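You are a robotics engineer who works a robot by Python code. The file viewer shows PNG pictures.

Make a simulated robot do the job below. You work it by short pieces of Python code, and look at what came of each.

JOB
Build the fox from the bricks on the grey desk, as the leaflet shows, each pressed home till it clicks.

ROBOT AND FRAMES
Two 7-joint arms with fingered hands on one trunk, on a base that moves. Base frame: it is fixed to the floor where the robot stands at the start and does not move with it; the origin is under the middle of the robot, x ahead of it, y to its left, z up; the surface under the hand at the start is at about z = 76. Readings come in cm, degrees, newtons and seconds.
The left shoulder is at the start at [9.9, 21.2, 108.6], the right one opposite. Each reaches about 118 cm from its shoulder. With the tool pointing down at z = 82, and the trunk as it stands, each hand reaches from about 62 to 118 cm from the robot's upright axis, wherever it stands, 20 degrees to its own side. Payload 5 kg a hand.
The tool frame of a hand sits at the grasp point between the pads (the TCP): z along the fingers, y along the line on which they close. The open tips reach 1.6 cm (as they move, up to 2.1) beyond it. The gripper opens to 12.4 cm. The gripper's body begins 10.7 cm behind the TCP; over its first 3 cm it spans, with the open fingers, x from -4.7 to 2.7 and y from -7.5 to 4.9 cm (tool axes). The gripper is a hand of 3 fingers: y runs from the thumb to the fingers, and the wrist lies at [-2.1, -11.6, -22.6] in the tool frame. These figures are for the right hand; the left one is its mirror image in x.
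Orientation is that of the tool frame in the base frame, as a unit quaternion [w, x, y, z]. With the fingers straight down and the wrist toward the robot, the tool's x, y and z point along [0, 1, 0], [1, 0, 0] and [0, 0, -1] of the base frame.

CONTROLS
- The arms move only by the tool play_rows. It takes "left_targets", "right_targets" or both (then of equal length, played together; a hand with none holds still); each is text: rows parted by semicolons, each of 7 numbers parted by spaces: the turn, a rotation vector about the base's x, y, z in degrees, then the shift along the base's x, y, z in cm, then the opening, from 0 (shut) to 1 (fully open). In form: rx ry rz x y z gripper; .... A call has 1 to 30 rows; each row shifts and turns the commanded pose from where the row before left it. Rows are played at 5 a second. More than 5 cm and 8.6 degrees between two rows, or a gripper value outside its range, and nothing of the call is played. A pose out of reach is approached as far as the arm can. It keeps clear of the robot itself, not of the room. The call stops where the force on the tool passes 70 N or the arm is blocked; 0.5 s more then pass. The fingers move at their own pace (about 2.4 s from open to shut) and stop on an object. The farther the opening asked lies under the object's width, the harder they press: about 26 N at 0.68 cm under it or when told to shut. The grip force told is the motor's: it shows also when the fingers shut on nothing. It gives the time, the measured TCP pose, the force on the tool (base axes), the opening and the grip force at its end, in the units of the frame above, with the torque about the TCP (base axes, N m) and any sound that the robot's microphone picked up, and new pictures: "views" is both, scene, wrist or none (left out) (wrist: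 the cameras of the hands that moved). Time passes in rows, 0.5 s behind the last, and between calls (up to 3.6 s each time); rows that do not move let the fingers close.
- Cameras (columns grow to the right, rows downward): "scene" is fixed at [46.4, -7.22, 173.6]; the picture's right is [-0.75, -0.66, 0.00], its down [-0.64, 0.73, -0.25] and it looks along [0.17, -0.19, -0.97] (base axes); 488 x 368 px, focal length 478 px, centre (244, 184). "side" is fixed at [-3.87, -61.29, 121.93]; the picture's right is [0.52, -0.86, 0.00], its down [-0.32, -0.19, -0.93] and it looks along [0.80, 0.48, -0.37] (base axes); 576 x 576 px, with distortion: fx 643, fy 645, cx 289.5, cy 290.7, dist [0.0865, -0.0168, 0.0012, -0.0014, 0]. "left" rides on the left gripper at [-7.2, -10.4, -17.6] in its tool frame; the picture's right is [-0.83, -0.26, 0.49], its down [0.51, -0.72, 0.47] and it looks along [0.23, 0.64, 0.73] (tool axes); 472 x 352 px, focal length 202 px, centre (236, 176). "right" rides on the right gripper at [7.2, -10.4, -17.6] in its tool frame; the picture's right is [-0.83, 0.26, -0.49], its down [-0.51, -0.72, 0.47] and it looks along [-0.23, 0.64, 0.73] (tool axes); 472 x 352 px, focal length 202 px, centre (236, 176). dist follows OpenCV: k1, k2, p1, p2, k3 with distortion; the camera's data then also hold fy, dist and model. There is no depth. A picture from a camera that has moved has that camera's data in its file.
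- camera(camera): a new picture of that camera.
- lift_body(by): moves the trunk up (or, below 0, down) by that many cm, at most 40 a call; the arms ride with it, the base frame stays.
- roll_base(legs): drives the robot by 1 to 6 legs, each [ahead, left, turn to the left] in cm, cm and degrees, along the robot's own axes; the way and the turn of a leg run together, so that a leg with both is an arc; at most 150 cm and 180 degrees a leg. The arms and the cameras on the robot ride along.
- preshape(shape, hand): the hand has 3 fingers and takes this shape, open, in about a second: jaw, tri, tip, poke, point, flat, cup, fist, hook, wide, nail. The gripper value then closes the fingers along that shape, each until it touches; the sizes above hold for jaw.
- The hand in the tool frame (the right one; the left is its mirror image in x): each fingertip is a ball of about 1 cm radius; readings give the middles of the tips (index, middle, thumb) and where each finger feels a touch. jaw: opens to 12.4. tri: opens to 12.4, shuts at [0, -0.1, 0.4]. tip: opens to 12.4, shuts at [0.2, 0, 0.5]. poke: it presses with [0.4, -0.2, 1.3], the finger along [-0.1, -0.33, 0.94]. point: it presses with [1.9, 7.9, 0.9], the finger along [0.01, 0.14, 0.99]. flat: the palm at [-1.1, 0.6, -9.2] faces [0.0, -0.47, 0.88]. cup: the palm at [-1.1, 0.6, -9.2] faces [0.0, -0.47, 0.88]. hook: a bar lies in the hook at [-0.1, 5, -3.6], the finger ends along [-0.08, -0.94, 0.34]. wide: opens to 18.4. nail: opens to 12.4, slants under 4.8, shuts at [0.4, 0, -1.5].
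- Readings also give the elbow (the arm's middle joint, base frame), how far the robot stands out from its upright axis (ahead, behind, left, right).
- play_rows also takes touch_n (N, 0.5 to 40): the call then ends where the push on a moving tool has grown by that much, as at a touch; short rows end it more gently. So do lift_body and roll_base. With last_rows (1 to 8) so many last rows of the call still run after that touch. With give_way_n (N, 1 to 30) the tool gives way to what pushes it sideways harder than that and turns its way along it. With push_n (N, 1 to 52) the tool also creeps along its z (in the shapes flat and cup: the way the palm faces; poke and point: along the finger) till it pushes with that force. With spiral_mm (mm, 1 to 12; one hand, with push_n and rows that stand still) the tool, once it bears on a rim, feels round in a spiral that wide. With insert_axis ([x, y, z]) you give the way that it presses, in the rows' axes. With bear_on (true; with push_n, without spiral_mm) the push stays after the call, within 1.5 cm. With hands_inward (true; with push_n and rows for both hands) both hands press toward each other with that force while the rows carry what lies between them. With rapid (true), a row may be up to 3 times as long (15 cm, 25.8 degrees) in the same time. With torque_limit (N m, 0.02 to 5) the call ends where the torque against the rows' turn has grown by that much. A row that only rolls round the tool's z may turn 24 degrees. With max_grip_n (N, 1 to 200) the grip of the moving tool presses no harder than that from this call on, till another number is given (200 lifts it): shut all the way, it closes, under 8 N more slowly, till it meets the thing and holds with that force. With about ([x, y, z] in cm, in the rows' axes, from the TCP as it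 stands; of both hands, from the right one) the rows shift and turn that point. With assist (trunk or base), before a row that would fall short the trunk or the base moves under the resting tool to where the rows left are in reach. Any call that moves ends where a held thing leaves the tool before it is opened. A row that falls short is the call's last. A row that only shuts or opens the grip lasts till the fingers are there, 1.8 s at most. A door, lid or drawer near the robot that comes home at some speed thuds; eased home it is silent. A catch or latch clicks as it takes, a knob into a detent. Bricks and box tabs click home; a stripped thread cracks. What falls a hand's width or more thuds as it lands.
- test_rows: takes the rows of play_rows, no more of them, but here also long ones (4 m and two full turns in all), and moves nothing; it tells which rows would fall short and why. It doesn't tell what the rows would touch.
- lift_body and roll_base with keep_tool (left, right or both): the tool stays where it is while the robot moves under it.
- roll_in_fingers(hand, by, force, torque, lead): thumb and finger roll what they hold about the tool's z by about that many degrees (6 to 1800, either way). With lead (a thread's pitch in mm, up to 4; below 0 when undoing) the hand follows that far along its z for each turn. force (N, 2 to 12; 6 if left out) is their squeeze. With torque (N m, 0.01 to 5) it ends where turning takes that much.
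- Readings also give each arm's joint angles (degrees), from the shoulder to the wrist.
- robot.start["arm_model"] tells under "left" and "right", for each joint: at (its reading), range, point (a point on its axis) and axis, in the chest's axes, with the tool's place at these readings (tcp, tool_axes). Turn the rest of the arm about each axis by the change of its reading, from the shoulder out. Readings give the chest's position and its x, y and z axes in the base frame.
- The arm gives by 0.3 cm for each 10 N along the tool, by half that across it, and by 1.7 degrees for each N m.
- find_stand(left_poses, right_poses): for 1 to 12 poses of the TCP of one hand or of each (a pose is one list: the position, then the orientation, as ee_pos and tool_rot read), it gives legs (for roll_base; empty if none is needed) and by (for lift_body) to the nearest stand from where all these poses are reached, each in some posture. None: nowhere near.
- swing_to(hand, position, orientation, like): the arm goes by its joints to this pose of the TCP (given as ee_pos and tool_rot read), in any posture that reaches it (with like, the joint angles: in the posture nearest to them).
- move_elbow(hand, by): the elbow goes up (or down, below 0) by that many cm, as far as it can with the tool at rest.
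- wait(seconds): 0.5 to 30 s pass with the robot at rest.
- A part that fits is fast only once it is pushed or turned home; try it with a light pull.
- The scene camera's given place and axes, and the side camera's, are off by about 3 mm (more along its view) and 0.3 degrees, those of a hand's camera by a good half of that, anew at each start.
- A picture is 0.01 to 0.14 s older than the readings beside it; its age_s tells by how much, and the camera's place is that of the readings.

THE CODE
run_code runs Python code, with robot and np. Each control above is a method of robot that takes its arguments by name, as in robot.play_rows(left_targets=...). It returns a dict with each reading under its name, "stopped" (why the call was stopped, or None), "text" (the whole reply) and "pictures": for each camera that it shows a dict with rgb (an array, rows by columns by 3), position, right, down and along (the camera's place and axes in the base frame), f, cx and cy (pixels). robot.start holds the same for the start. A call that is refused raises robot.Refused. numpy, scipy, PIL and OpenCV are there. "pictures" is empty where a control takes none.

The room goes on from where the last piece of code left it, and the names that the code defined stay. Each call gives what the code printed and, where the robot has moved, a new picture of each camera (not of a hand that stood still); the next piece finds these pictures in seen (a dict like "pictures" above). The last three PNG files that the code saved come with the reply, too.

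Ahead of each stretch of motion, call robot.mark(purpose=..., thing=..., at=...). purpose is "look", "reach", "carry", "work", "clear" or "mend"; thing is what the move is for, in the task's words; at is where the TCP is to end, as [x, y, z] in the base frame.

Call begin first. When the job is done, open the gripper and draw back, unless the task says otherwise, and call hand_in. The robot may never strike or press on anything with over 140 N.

Request:
begin()

```text
The code runs in /workdir/runs/start0.
t: 0.0
left_ee_pos: [84.24, 6.96, 100.5]
left_tool_rot: [0.0, 0.708, 0.707, 0.0]
left_contact_force: [-0.7, -0.1, 0.1]
left_ft_torque: [0.0, -0.03, 0.03]
left_width: 12.4
left_grasp_force: 0.0
left_shape: jaw
left_fingertips: [[-0.84, 7.1, 0.41], [1.68, 7.1, 0.53], [0.03, -7.21, 0.19]]
left_joint angles: [97.3, 10.6, -25.8, 98.5, 21.3, -115.1, 29.9]
left_elbow: [52.94, 28.28, 88.56]
right_ee_pos: [53.77, -43.82, 99.83]
right_tool_rot: [0.0, 0.707, 0.707, -0.001]
right_contact_force: [0.2, -0.1, 0.5]
right_ft_torque: [-0.01, 0.0, -0.01]
right_width: 12.36
right_grasp_force: 0.0
right_shape: jaw
right_fingertips: [[0.86, 7.09, 0.45], [-1.57, 7.17, 0.53], [0.0, -7.21, 0.13]]
right_joint angles: [58.0, 127.8, -22.6, 133.7, 95.6, -37.3, 38.2]
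right_elbow: [2.65, -59.72, 136.06]
trunk travel left (down, up): [-27.5, 28.8]
robot x, y, heading: [-0.24, -0.22, -0.1]
stands out: [93.8, 29.7, 36.5, 69.2]
chest position: [8.24, 0.07, 109.83]
chest axes: [[0.8074, 0.0, -0.59], [0.0, 1.0, 0.0], [0.59, 0.0, 0.8074]]
at 0 s; pictures: scene, right, left, side
```

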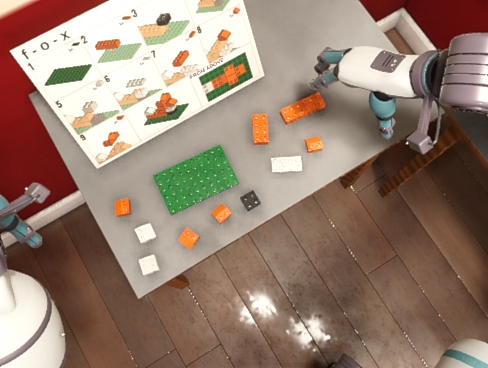

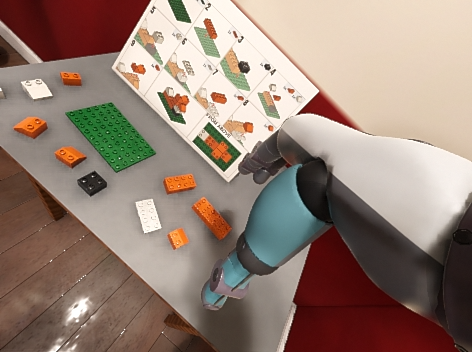

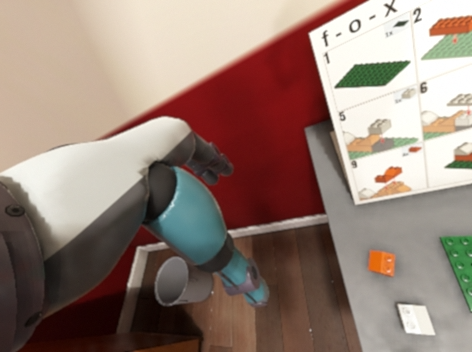

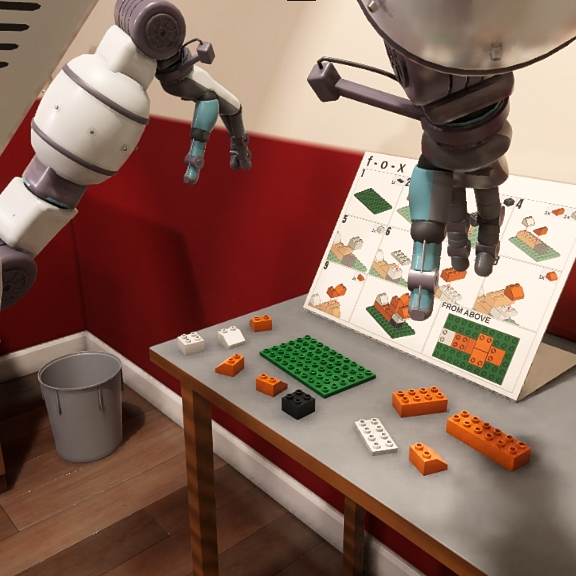

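```python
from PIL import Image
import cv2, os
print(robot.start.keys())
P=robot.start['pictures']
for k,v in P.items():
    print(k,{a:(b if a!='rgb' else b.shape) for a,b in v.items()})
def crop(img,box,s,name):
    im=Image.fromarray(img).crop(box)
    im=im.resize((int(im.width*s),int(im.height*s)),Image.LANCZOS); im.save(name)
crop(P['scene']['rgb'],(0,0,280,180),5,'a.png')
crop(P['side']['rgb'],(296,140,576,410),4.5,'b.png')
crop(P['right']['rgb'],(100,0,330,190),6,'c.png')
print(robot.start['arm_model'])
```

```text
dict_keys(['stopped', 'text', 't', 'left_ee_pos', 'left_tool_rot', 'left_contact_force', 'left_ft_torque', 'left_width', 'left_grasp_force', 'left_shape', 'left_fingertips', 'left_joint angles', 'left_elbow', 'right_ee_pos', 'right_tool_rot', 'right_contact_force', 'right_ft_torque', 'right_width', 'right_grasp_force', 'right_shape', 'right_fingertips', 'right_joint angles', 'right_elbow', 'trunk travel left (down, up)', 'robot x, y, heading', 'stands out', 'chest position', 'chest axes', 'pictures', 'arm_model'])
scene {'position': array([ 46.4 ,  -7.22, 173.6 ]), 'right': array([-0.7504, -0.661 ,  0.    ]), 'down': array([-0.6399,  0.7264, -0.2505]), 'along': array([ 0.1656, -0.188 , -0.9681]), 'f': 478.2, 'cx': 244.0, 'cy': 184.0, 'age_s': 0.074, 'rgb': (368, 488, 3)}
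right {'position': array([ 43.34, -36.5 , 117.33]), 'right': array([ 0.2615, -0.8302,  0.4924]), 'down': array([-0.7215, -0.507 , -0.4717]), 'along': array([ 0.6413, -0.2319, -0.7315]), 'f': 201.5, 'cx': 236.0, 'cy': 176.0, 'age_s': 0.019, 'rgb': (352, 472, 3)}
left {'position': array([ 73.87,  -0.3 , 118.2 ]), 'right': array([-0.2616, -0.8293, -0.4938]), 'down': array([-0.7216,  0.5079, -0.4706]), 'along': array([ 0.641 ,  0.2331, -0.7312]), 'f': 201.5, 'cx': 236.0, 'cy': 176.0, 'age_s': 0.044, 'rgb': (352, 472, 3)}
side {'position': array([ -3.87, -61.29, 121.93]), 'right': array([ 0.5156, -0.8568,  0.    ]), 'down': array([-0.3192, -0.1921, -0.928 ]), 'along': array([ 0.7951,  0.4785, -0.3726]), 'f': 643.0, 'cx': 289.5, 'cy': 290.7, 'fy': 645.0, 'dist': array([ 0.0865, -0.0168,  0.0012, -0.0014,  0.    ]), 'model': 'radial', 'age_s': 0.066, 'rgb': (576, 576, 3)}
{'left': {'at': [97.27, 10.62, -25.84, 98.49, 21.33, -115.08, 29.86], 'range': [[-66.0, 170.0], [-23.0, 147.0], [-147.0, 147.0], [2.0, 144.0], [-164.0, 164.0], [-115.0, 115.0], [-172.0, 172.0]], 'point': [[2.0, 12.79, 0.0], [2.0, 21.17, 0.0], [15.99, 23.82, 1.79], [48.52, 28.45, 9.2], [49.45, 22.51, 22.48], [44.11, 8.97, 48.74], [49.37, 8.97, 47.15]], 'axis': [[0.0, -1.0, 0.0], [-0.1266, 0.0, 0.992], [-0.975, -0.1843, -0.1245], [0.2198, -0.8846, -0.4113], [0.1778, 0.4509, -0.8747], [-0.1442, -0.8673, -0.4764], [-0.957, -0.0001, 0.2899]], 'slides': [False, False, False, False, False, False, False], 'tcp': [66.76, 6.84, 37.36], 'tool_axes': [[-0.0001, 1.0, -0.0001], [0.8075, 0.0001, 0.5898], [0.5898, 0.0, -0.8075]]}, 'right': {'at': [57.98, 127.81, -22.65, 133.65, 95.56, -37.31, 38.22], 'range': [[-66.0, 170.0], [-23.0, 147.0], [-147.0, 147.0], [2.0, 144.0], [-164.0, 164.0], [-115.0, 115.0], [-172.0, 172.0]], 'point':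 [[2.0, -12.8, 0.0], [2.0, -21.17, 0.0], [-5.46, -32.51, 4.66], [-20.18, -59.82, 17.78], [-6.97, -57.16, 23.34], [20.04, -45.92, 30.11], [25.3, -45.92, 28.51]], 'axis': [[0.0, -1.0, 0.0], [-0.5302, 0.0, -0.8479], [-0.5197, -0.7901, 0.325], [-0.4141, 0.5657, 0.7131], [0.8994, 0.3746, 0.2252], [0.1792, -0.786, 0.5917], [0.957, -0.0001, -0.29]], 'slides': [False, False, False, False, False, False, False], 'tcp': [42.69, -43.78, 18.72], 'tool_axes': [[0.0003, 1.0, 0.0004], [0.8076, -0.0005, 0.5897], [0.5897, 0.0002, -0.8076]]}}
at 0 s; pictures: a.png, b.png, c.png
```

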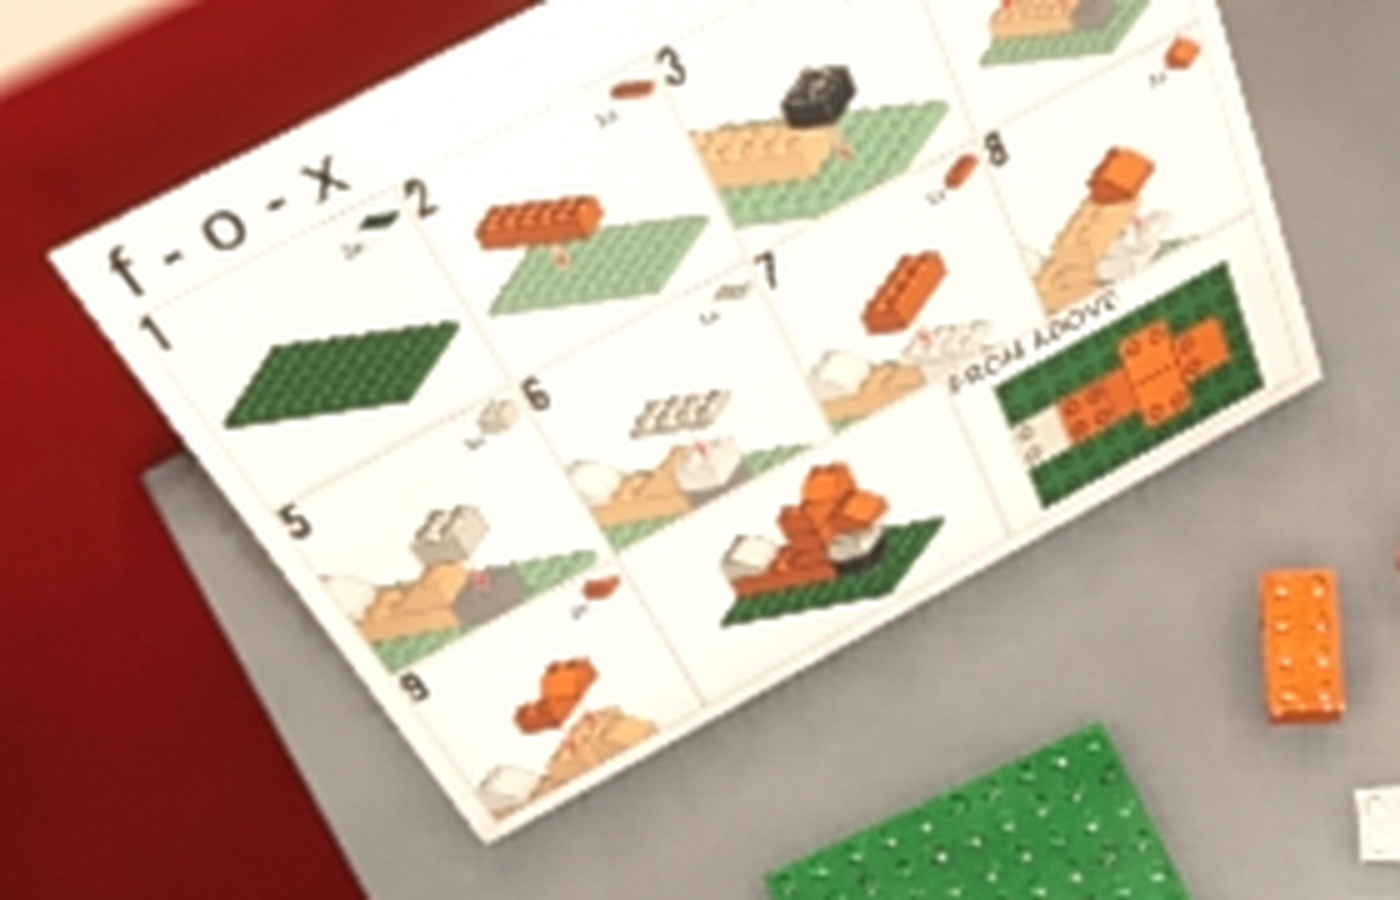

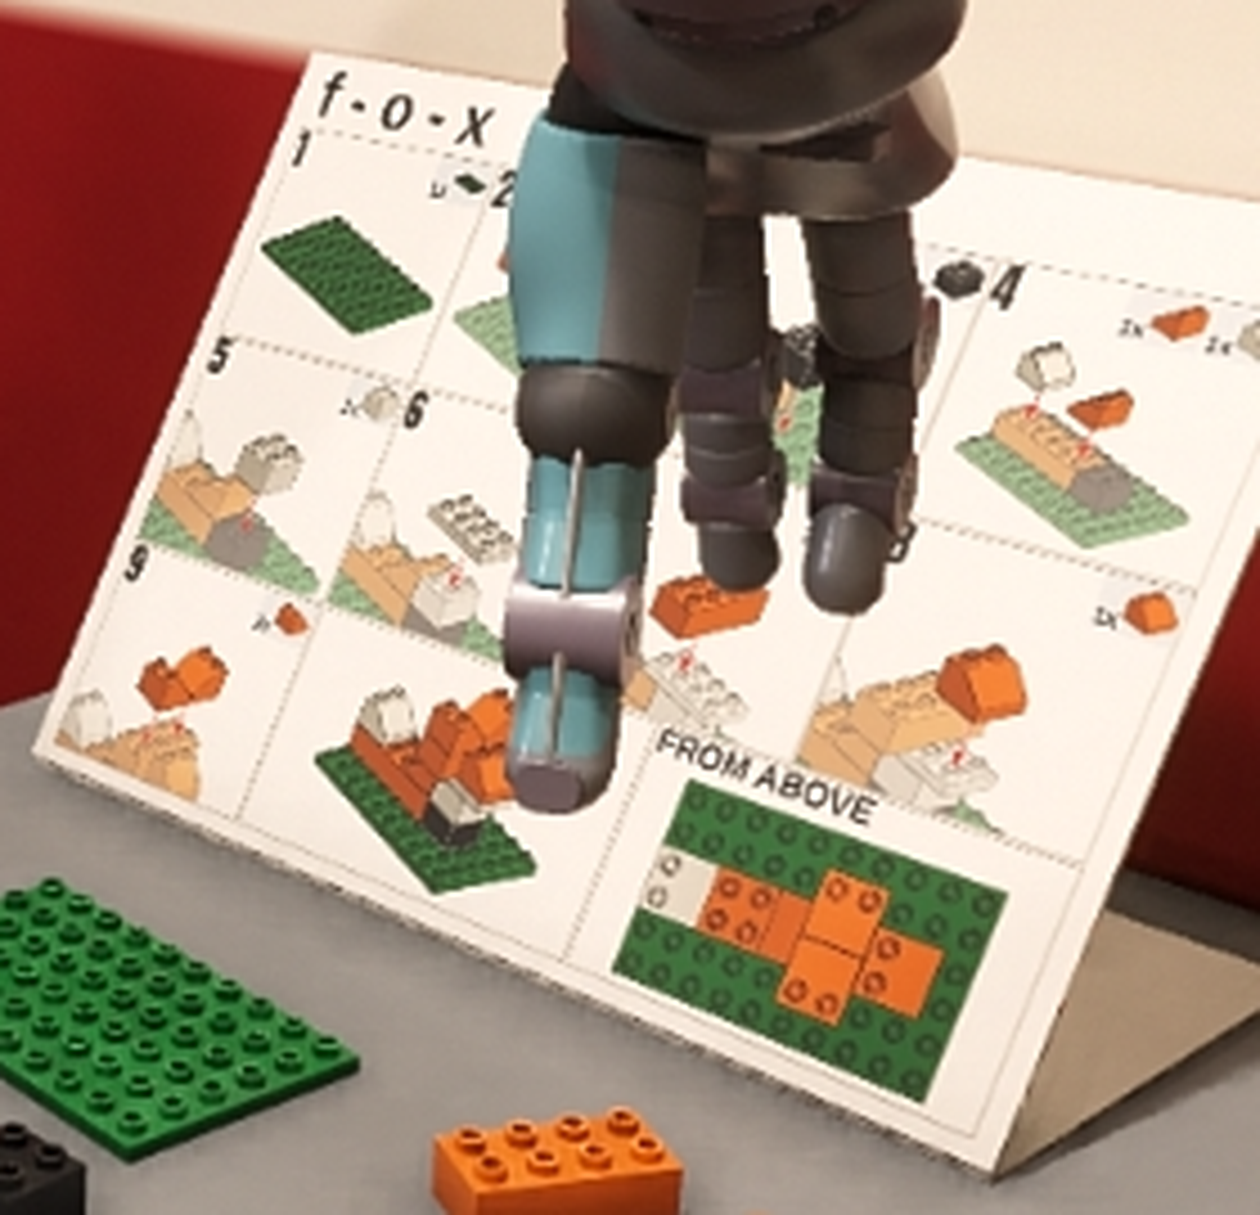

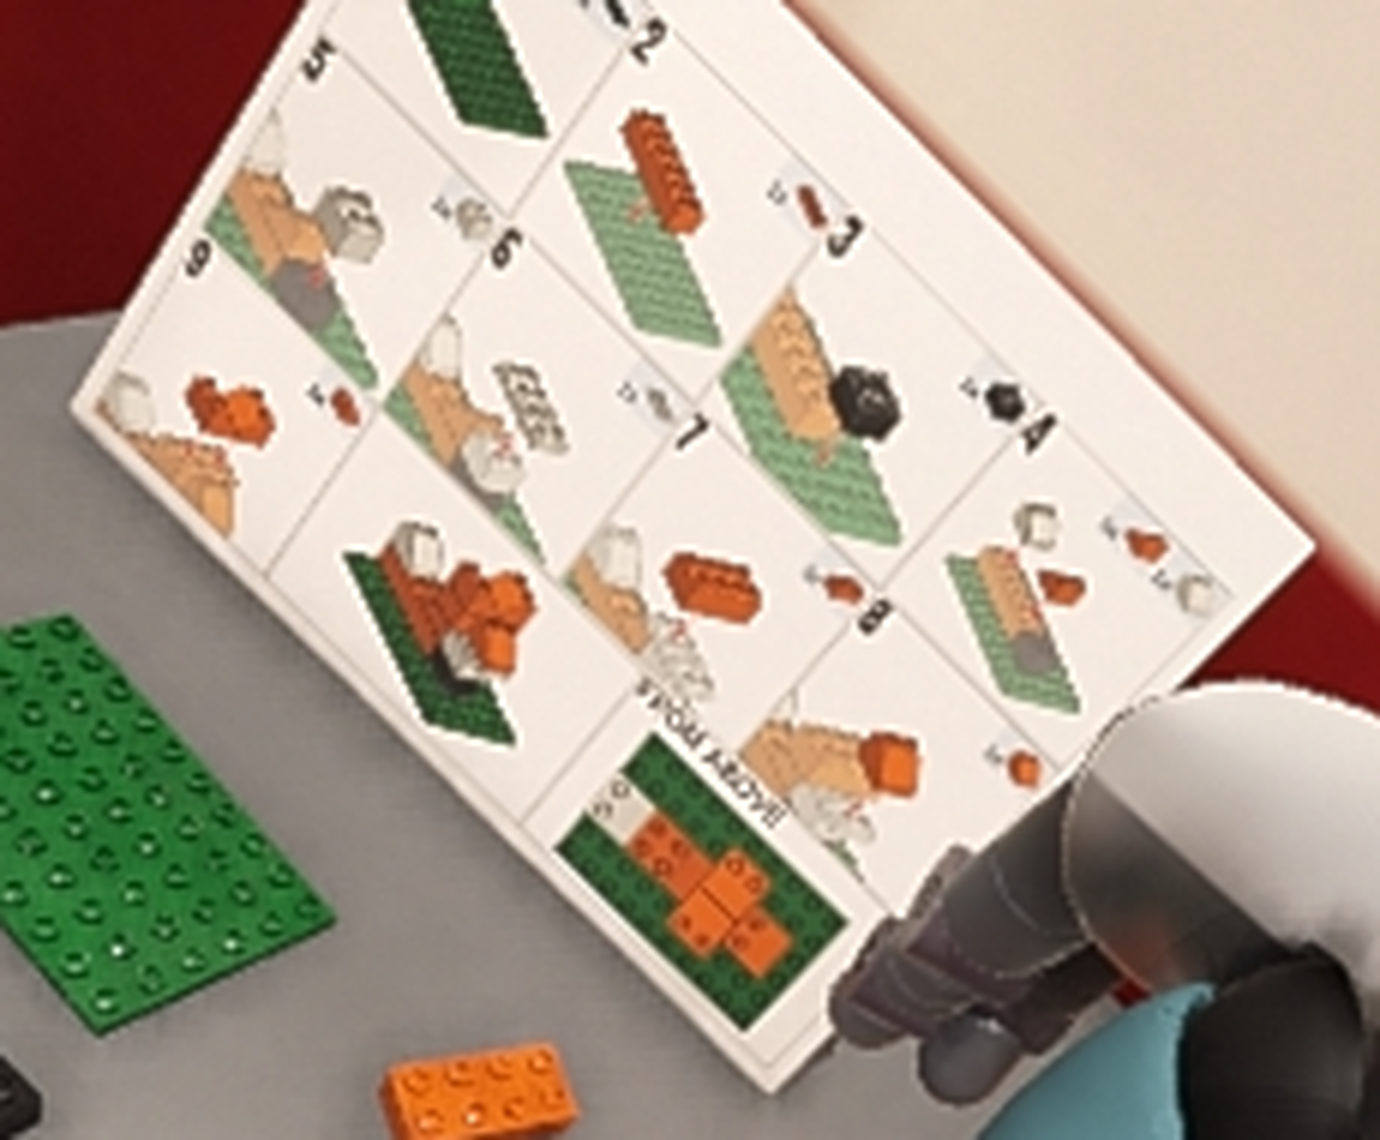

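```python
def avg(cam,n=6):
    ps=[robot.camera(camera=cam)['pictures'][cam] for i in range(n)]
    p=dict(ps[-1]); p['rgb']=np.mean([q['rgb'].astype(float) for q in ps],0).round().astype(np.uint8)
    return p
S0={c:avg(c,8) for c in ['scene','side','right','left']}
def ray(p,uv):
    uv=np.array(uv,float).reshape(-1,2)
    K=np.array([[p['f'],0,p['cx']],[0,p.get('fy',p['f']),p['cy']],[0,0,1.]])
    if 'dist' in p:
        xy=cv2.undistortPoints(uv.reshape(-1,1,2),K,np.array(p['dist'])).reshape(-1,2)
    else: xy=(uv-K[:2,2])/[K[0,0],K[1,1]]
    d=xy[:,:1]*p['right']+xy[:,1:]*p['down']+p['along']
    return d/np.linalg.norm(d,axis=1,keepdims=True)
def proj(p,X):
    X=np.array(X,float).reshape(-1,3)-p['position']
    c=np.stack([X@p['right'],X@p['down'],X@p['along']],1)
    x=c[:,0]/c[:,2];y=c[:,1]/c[:,2]
    if 'dist' in p:
        k1,k2,p1,p2,k3=p['dist'];r2=x*x+y*y;f=1+k1*r2+k2*r2**2+k3*r2**3
        x,y=x*f+2*p1*x*y+p2*(r2+2*x*x),y*f+p1*(r2+2*y*y)+2*p2*x*y
    return np.stack([p['f']*x+p['cx'],p.get('fy',p['f'])*y+p['cy']],1)
def onz(p,uv,z):
    d=ray(p,uv);t=(z-p['position'][2])/d[:,2]
    return p['position']+d*t[:,None]
def tri(obs):
    A=np.zeros((3,3));b=np.zeros(3)
    for p,uv in obs:
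        d=ray(p,uv)[0];M=np.eye(3)-np.outer(d,d);A+=M;b+=M@p['position']
    X=np.linalg.solve(A,b)
    return X,[np.round(proj(p,X)[0]-uv,1) for p,uv in obs]
# leaflet corners
TL=tri([(S0['scene'],(9.6,51.2)),(S0['side'],(296+312/4.5,140+52/4.5))])
BL=tri([(S0['scene'],(97.6,168.6)),(S0['side'],(296+32/4.5,140+755/4.5)),(S0['right'],(100+70/6,408/6))])
BR=tri([(S0['scene'],(264.6,75.6)),(S0['side'],(296+995/4.5,140+1175/4.5)),(S0['right'],(100+772/6,1092/6))])
print(TL,BL,BR,sep='\n')
def rect(p,O,U,V,w,h):
    u,v=np.meshgrid((np.arange(w)+.5)/w,(np.arange(h)+.5)/h)
    X=O+u[...,None]*U+v[...,None]*V
    uv=proj(p,X.reshape(-1,3)).reshape(h,w,2).astype(np.float32)-0.5
    return cv2.remap(p['rgb'],uv[...,0],uv[...,1],cv2.INTER_LANCZOS4)
LO=TL[0];LU=BR[0]-BL[0];LV=BL[0]-TL[0]
print(np.linalg.norm(LU),np.linalg.norm(LV))
for c,n in zip(['scene','side','right'],'abc'):
    Image.fromarray(rect(S0[c],LO,LU,LV,1500,1130)).save(n+'.png')
```

```text
(array([103.3237236 , -12.5695372 , 101.78713125]), [array([ 0.1, -0.7]), array([-0.6,  0.3])])
(array([88.71510204, -8.04723095, 76.07191153]), [array([-0.5,  0.1]), array([-1.9, -1.7]), array([1.7, 2. ])])
(array([ 76.47720284, -48.34848951,  75.70198862]), [array([-0.1, -1. ]), array([-1.6,  0.1]), array([-0.1,  0.4])])
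42.120000728414745 29.918816867167646
at 0 s; pictures: a.png, b.png, c.png
```

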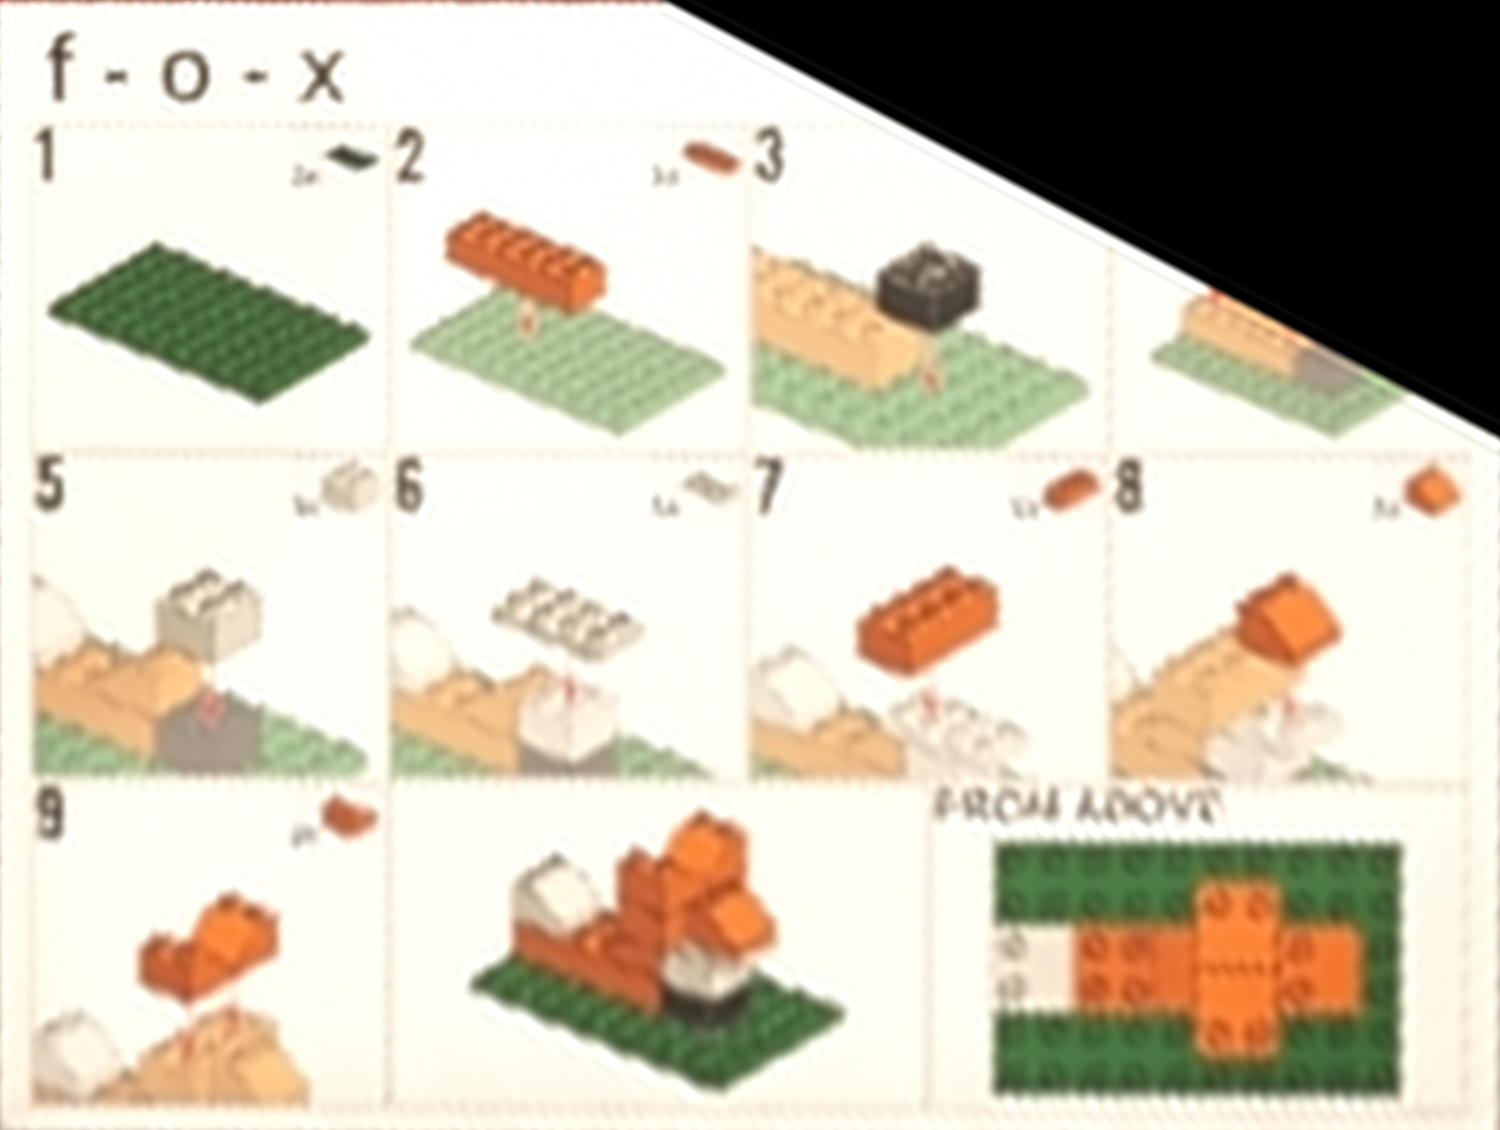

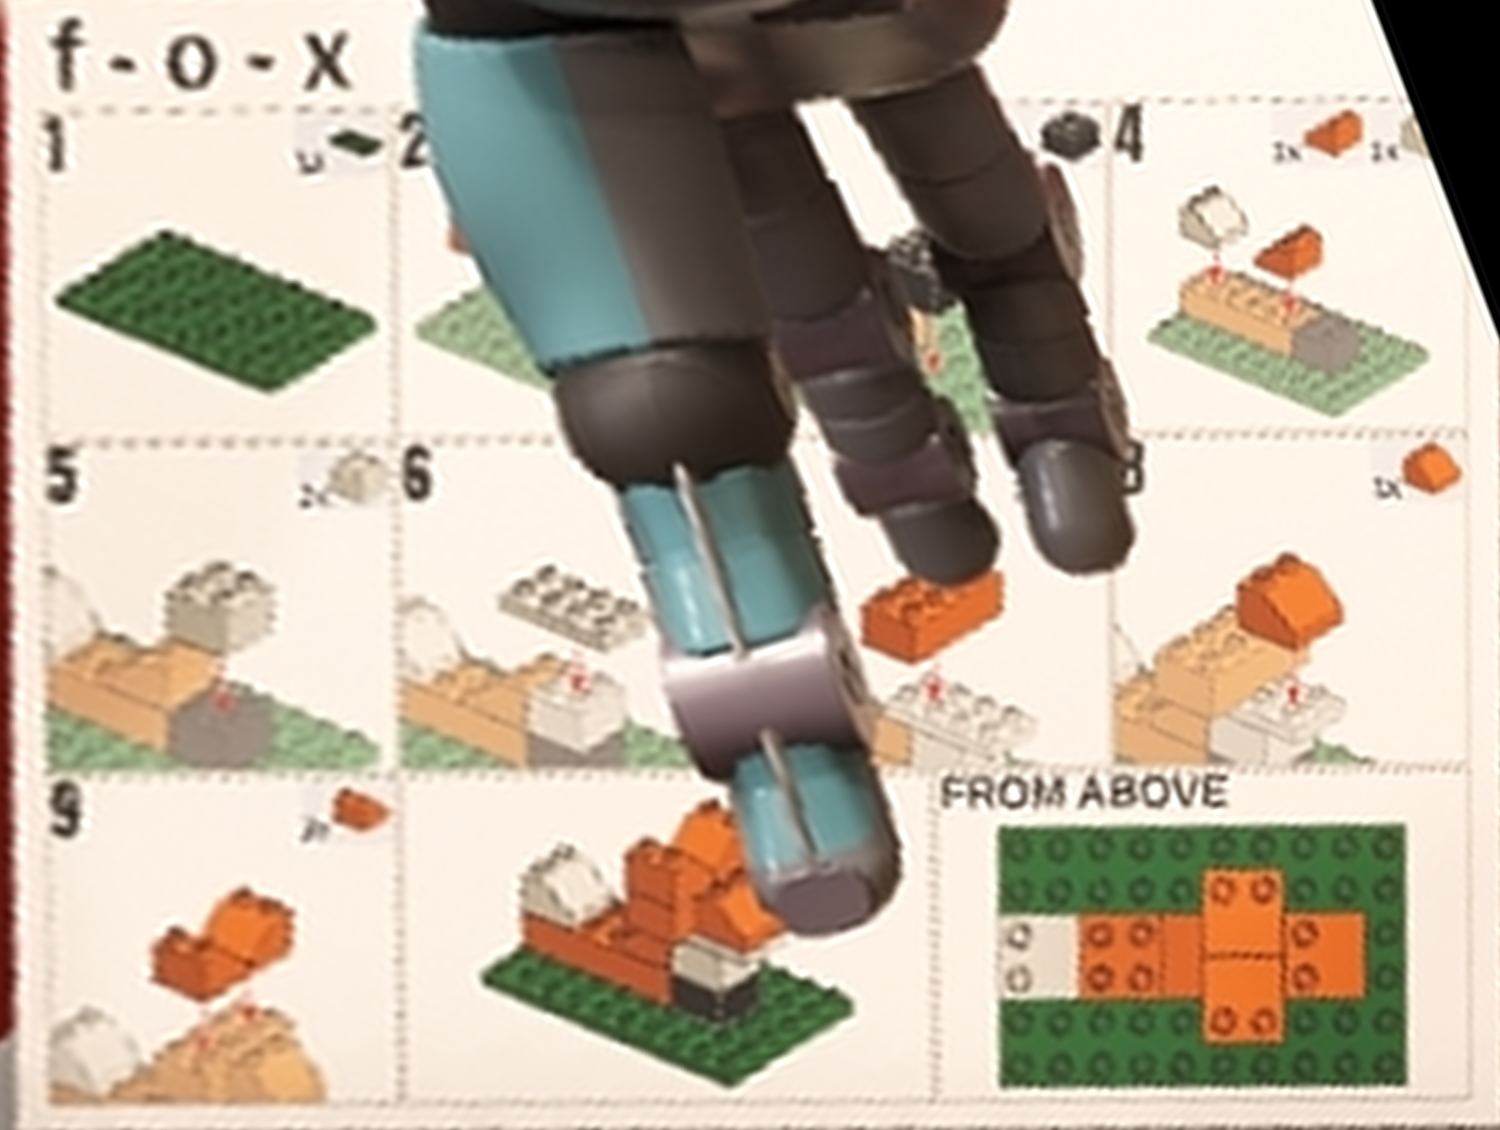

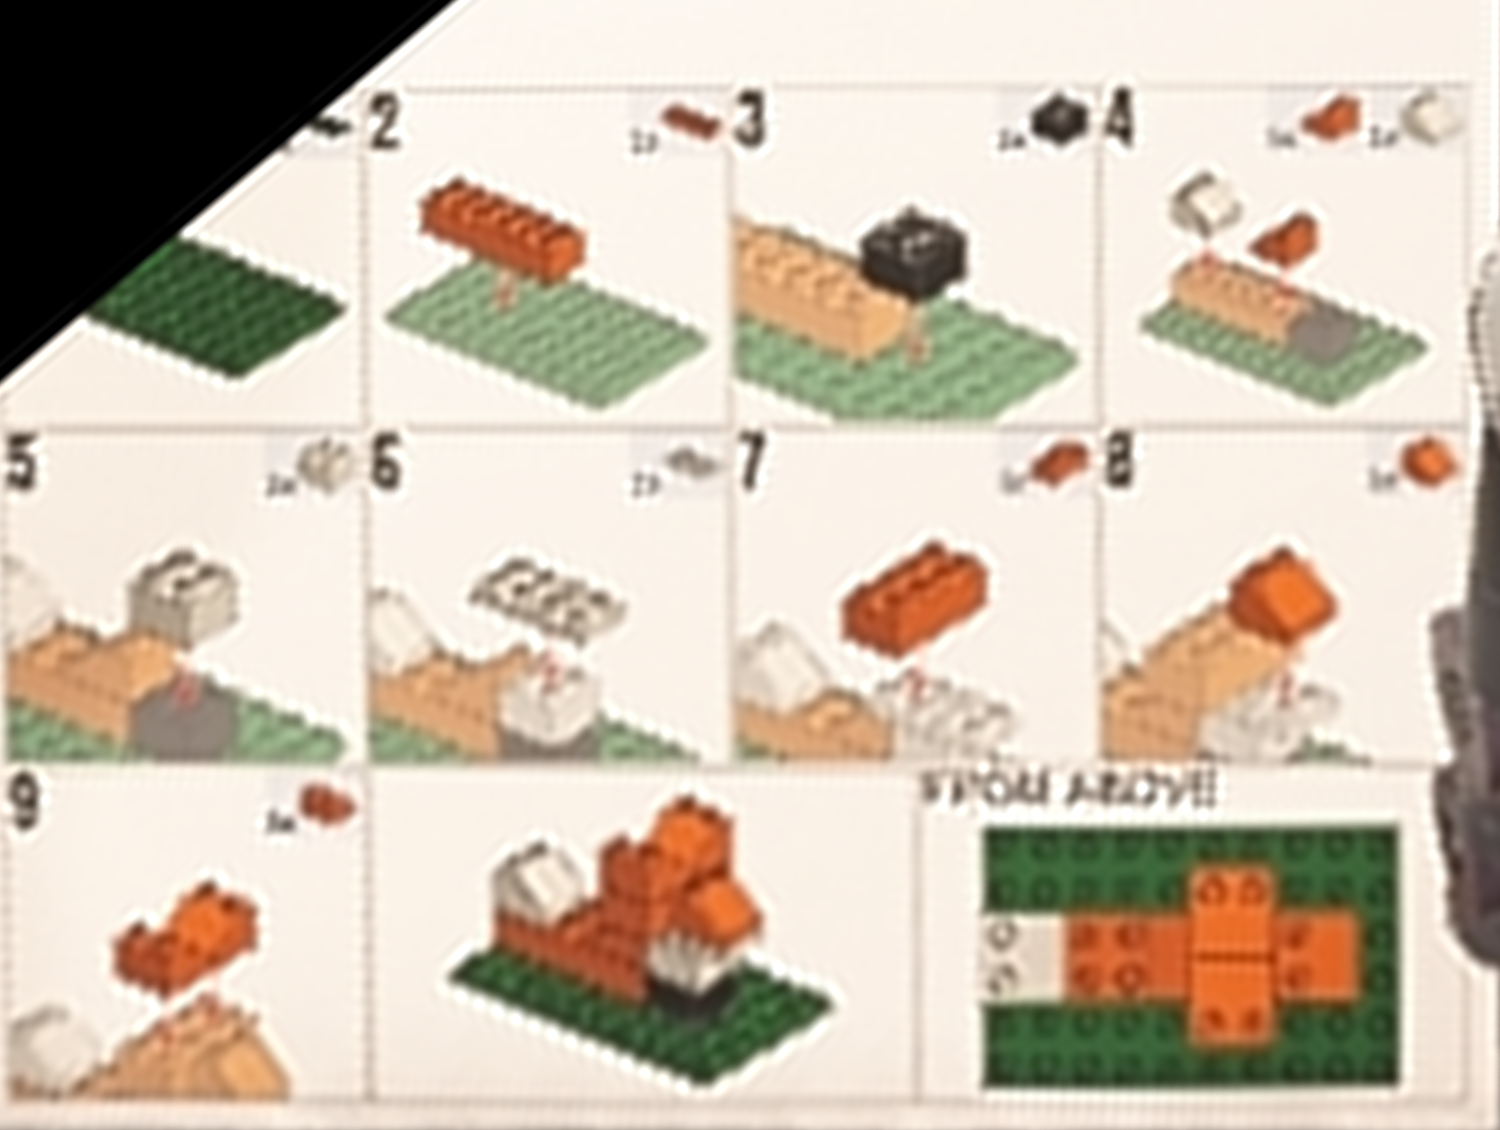

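```python
crop(S0['scene']['rgb'],(100,80,340,290),6,'a.png')
crop(S0['side']['rgb'],(165,300,385,430),7,'b.png')
crop(S0['side']['rgb'],(340,370,545,490),7,'c.png')
```

```text
at 0 s; pictures: a.png, b.png, c.png
```

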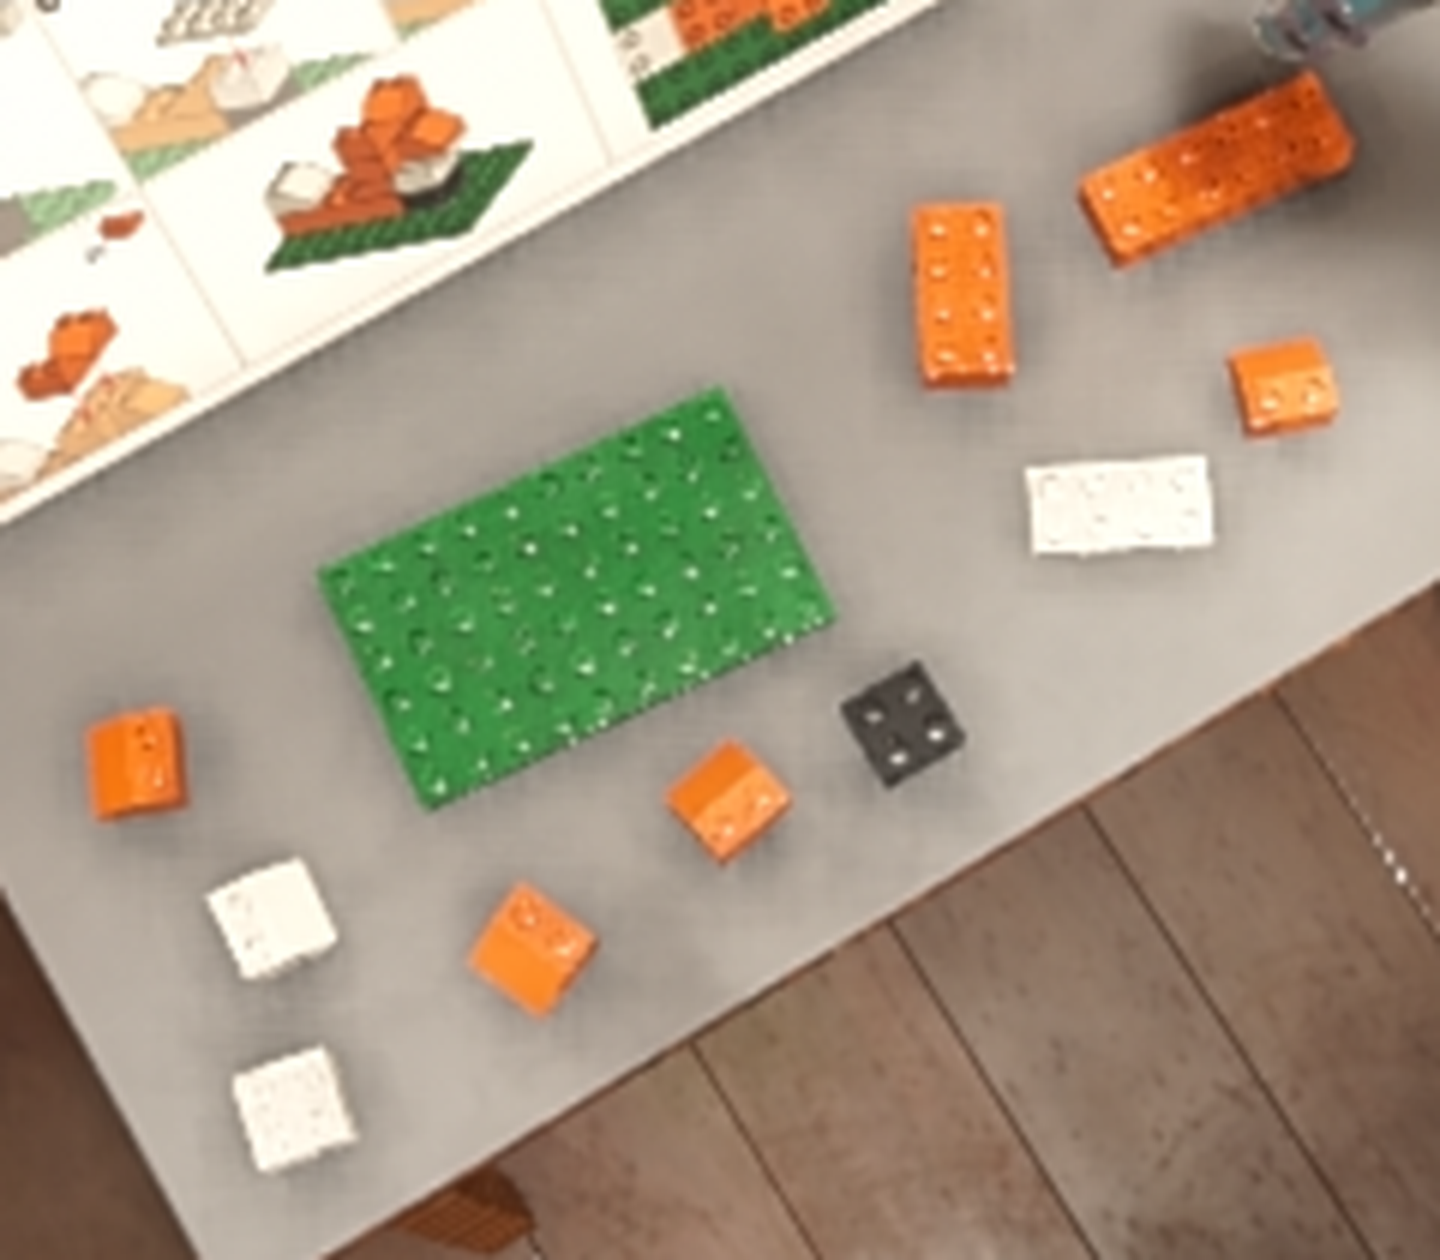

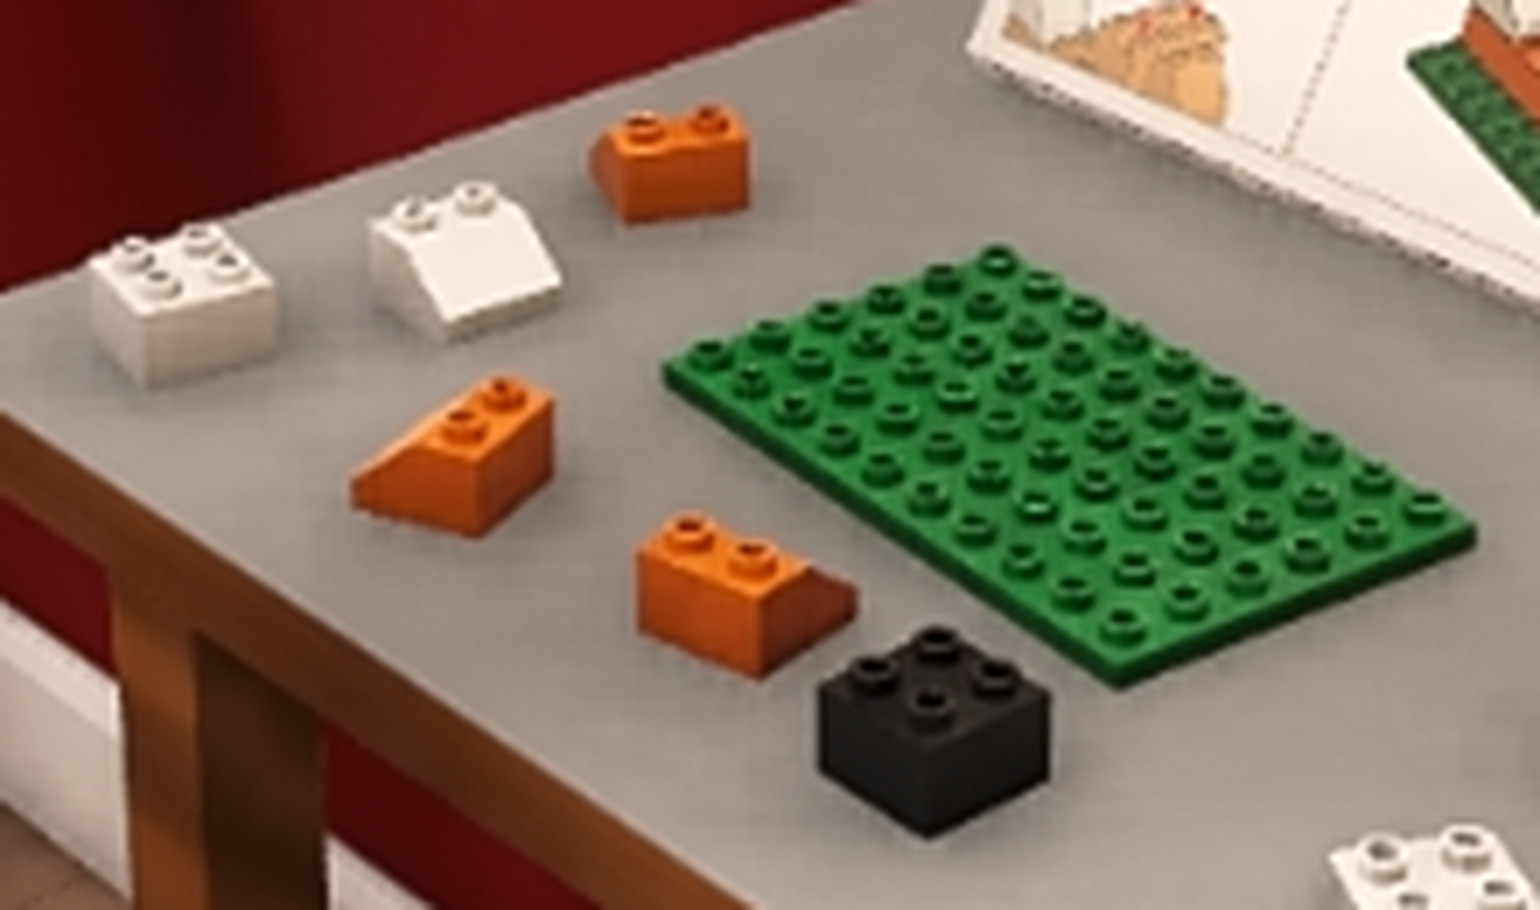

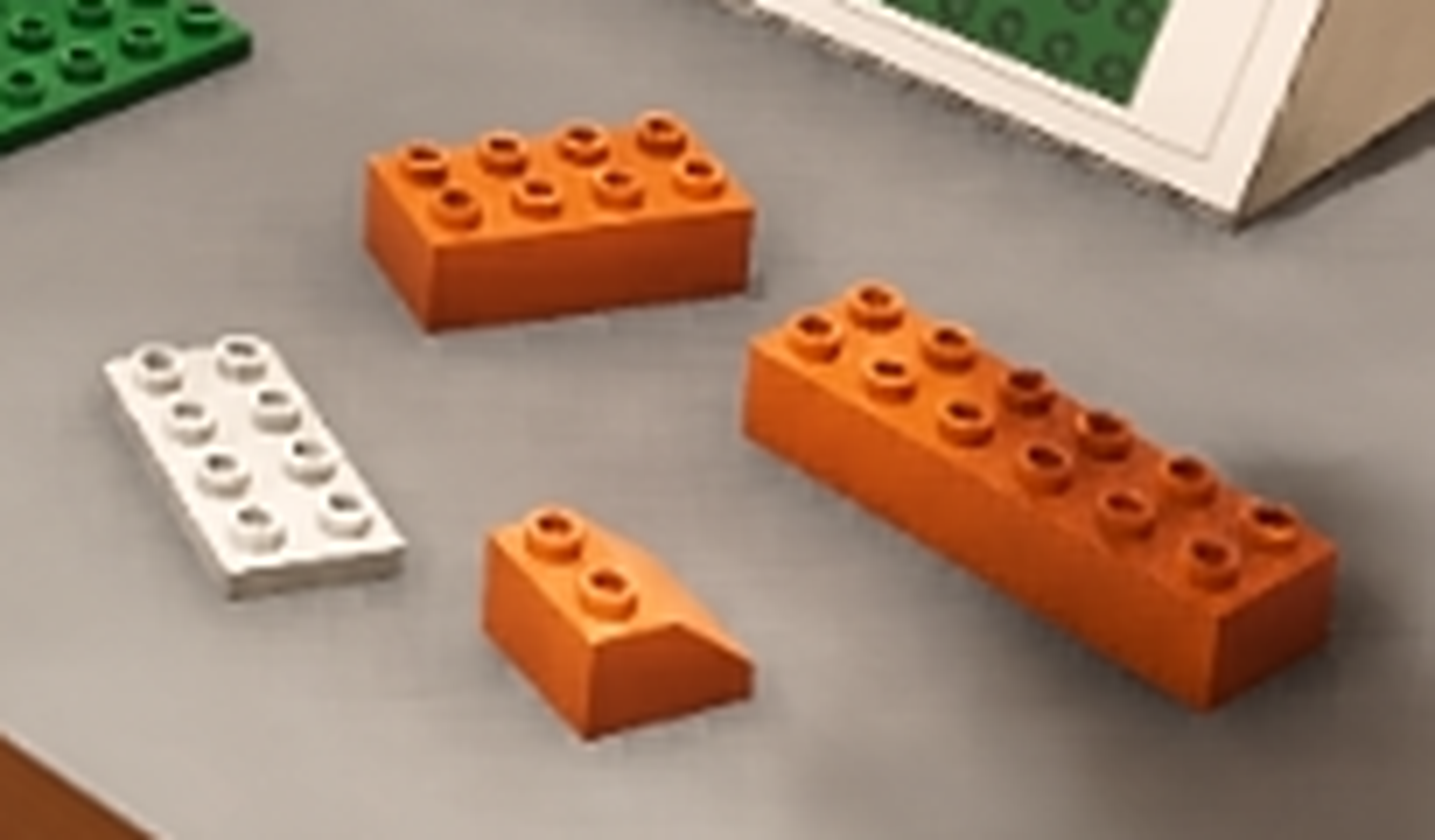

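```python
crop(S0['right']['rgb'],(0,60,160,205),9,'a.png')
crop(S0['right']['rgb'],(125,160,245,260),10,'b.png')
crop(S0['left']['rgb'],(350,220,472,352),9,'c.png')
sc=lambda x,y:(S0['scene'],(100+x/6,80+y/6))
sb=lambda x,y:(S0['side'],(165+x/7,300+y/7))
sd=lambda x,y:(S0['side'],(340+x/7,370+y/7))
for n,o in dict(pl_nl=[sc(428,812),sb(663,368)],pl_nr=[sc(838,615),sb(1118,668)],pl_fr=[sc(722,385),sb(1477,523)],
   b24a=[sc(1003,203),sd(755,208)],b24b=[sc(1013,372),sd(436,247)],b24c=[sc(922,376),sd(367,160)],
   b26a=[sc(1118,255),sd(748,345)],b26b=[sc(1355,148),sd(1220,612)],b26c=[sc(1312,70),sd(1338,548)],
   wp1=[sc(1033,553),sd(104,366)],wp2=[sc(1213,543),sd(228,574)],wp3=[sc(1206,455),sd(407,547)]).items():
    print(n,*tri(o))
```

```text
pl_nl [ 70.08502061 -11.27017588  75.79189649] [array([ 0. , -0.5]), array([-0.7,  0.2])]
pl_nr [ 64.08224753 -25.91905194  75.82994497] [array([ 0. , -0.4]), array([-0.6,  0.2])]
pl_fr [ 72.88995421 -29.58729293  75.85873483] [array([ 0.1, -0.5]), array([-0.8,  0.3])]
b24a [ 69.57223557 -41.15228452  77.14492563] [array([ 0.1, -0.5]), array([-0.9,  0.3])]
b24b [ 65.1425428  -36.55307035  77.13235418] [array([ 0.1, -0.8]), array([-1.3,  0.4])]
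b24c [ 67.46086703 -34.27948613  77.08354602] [array([ 0.1, -0.6]), array([-1. ,  0.3])]
b26a [ 65.2011281  -42.42998704  77.03318244] [array([ 0.1, -0.7]), array([-1.1,  0.4])]
b26b [ 61.40911076 -51.28252662  77.21557213] [array([ 0.2, -0.9]), array([-1.8,  0.6])]
b26c [ 64.48283501 -52.56944414  77.10200501] [array([ 0.1, -0.4]), array([-0.7,  0.3])]
wp1 [ 60.41425207 -32.20996026  75.77730839] [array([ 0. , -0.5]), array([-0.8,  0.2])]
wp2 [ 55.85425884 -36.69847491  75.8142743 ] [array([ 0.1, -0.4]), array([-0.8,  0.3])]
wp3 [ 58.10915413 -39.01921827  75.85430508] [array([ 0. , -0.3]), array([-0.5,  0.2])]
at 0 s; pictures: a.png, b.png, c.png
```

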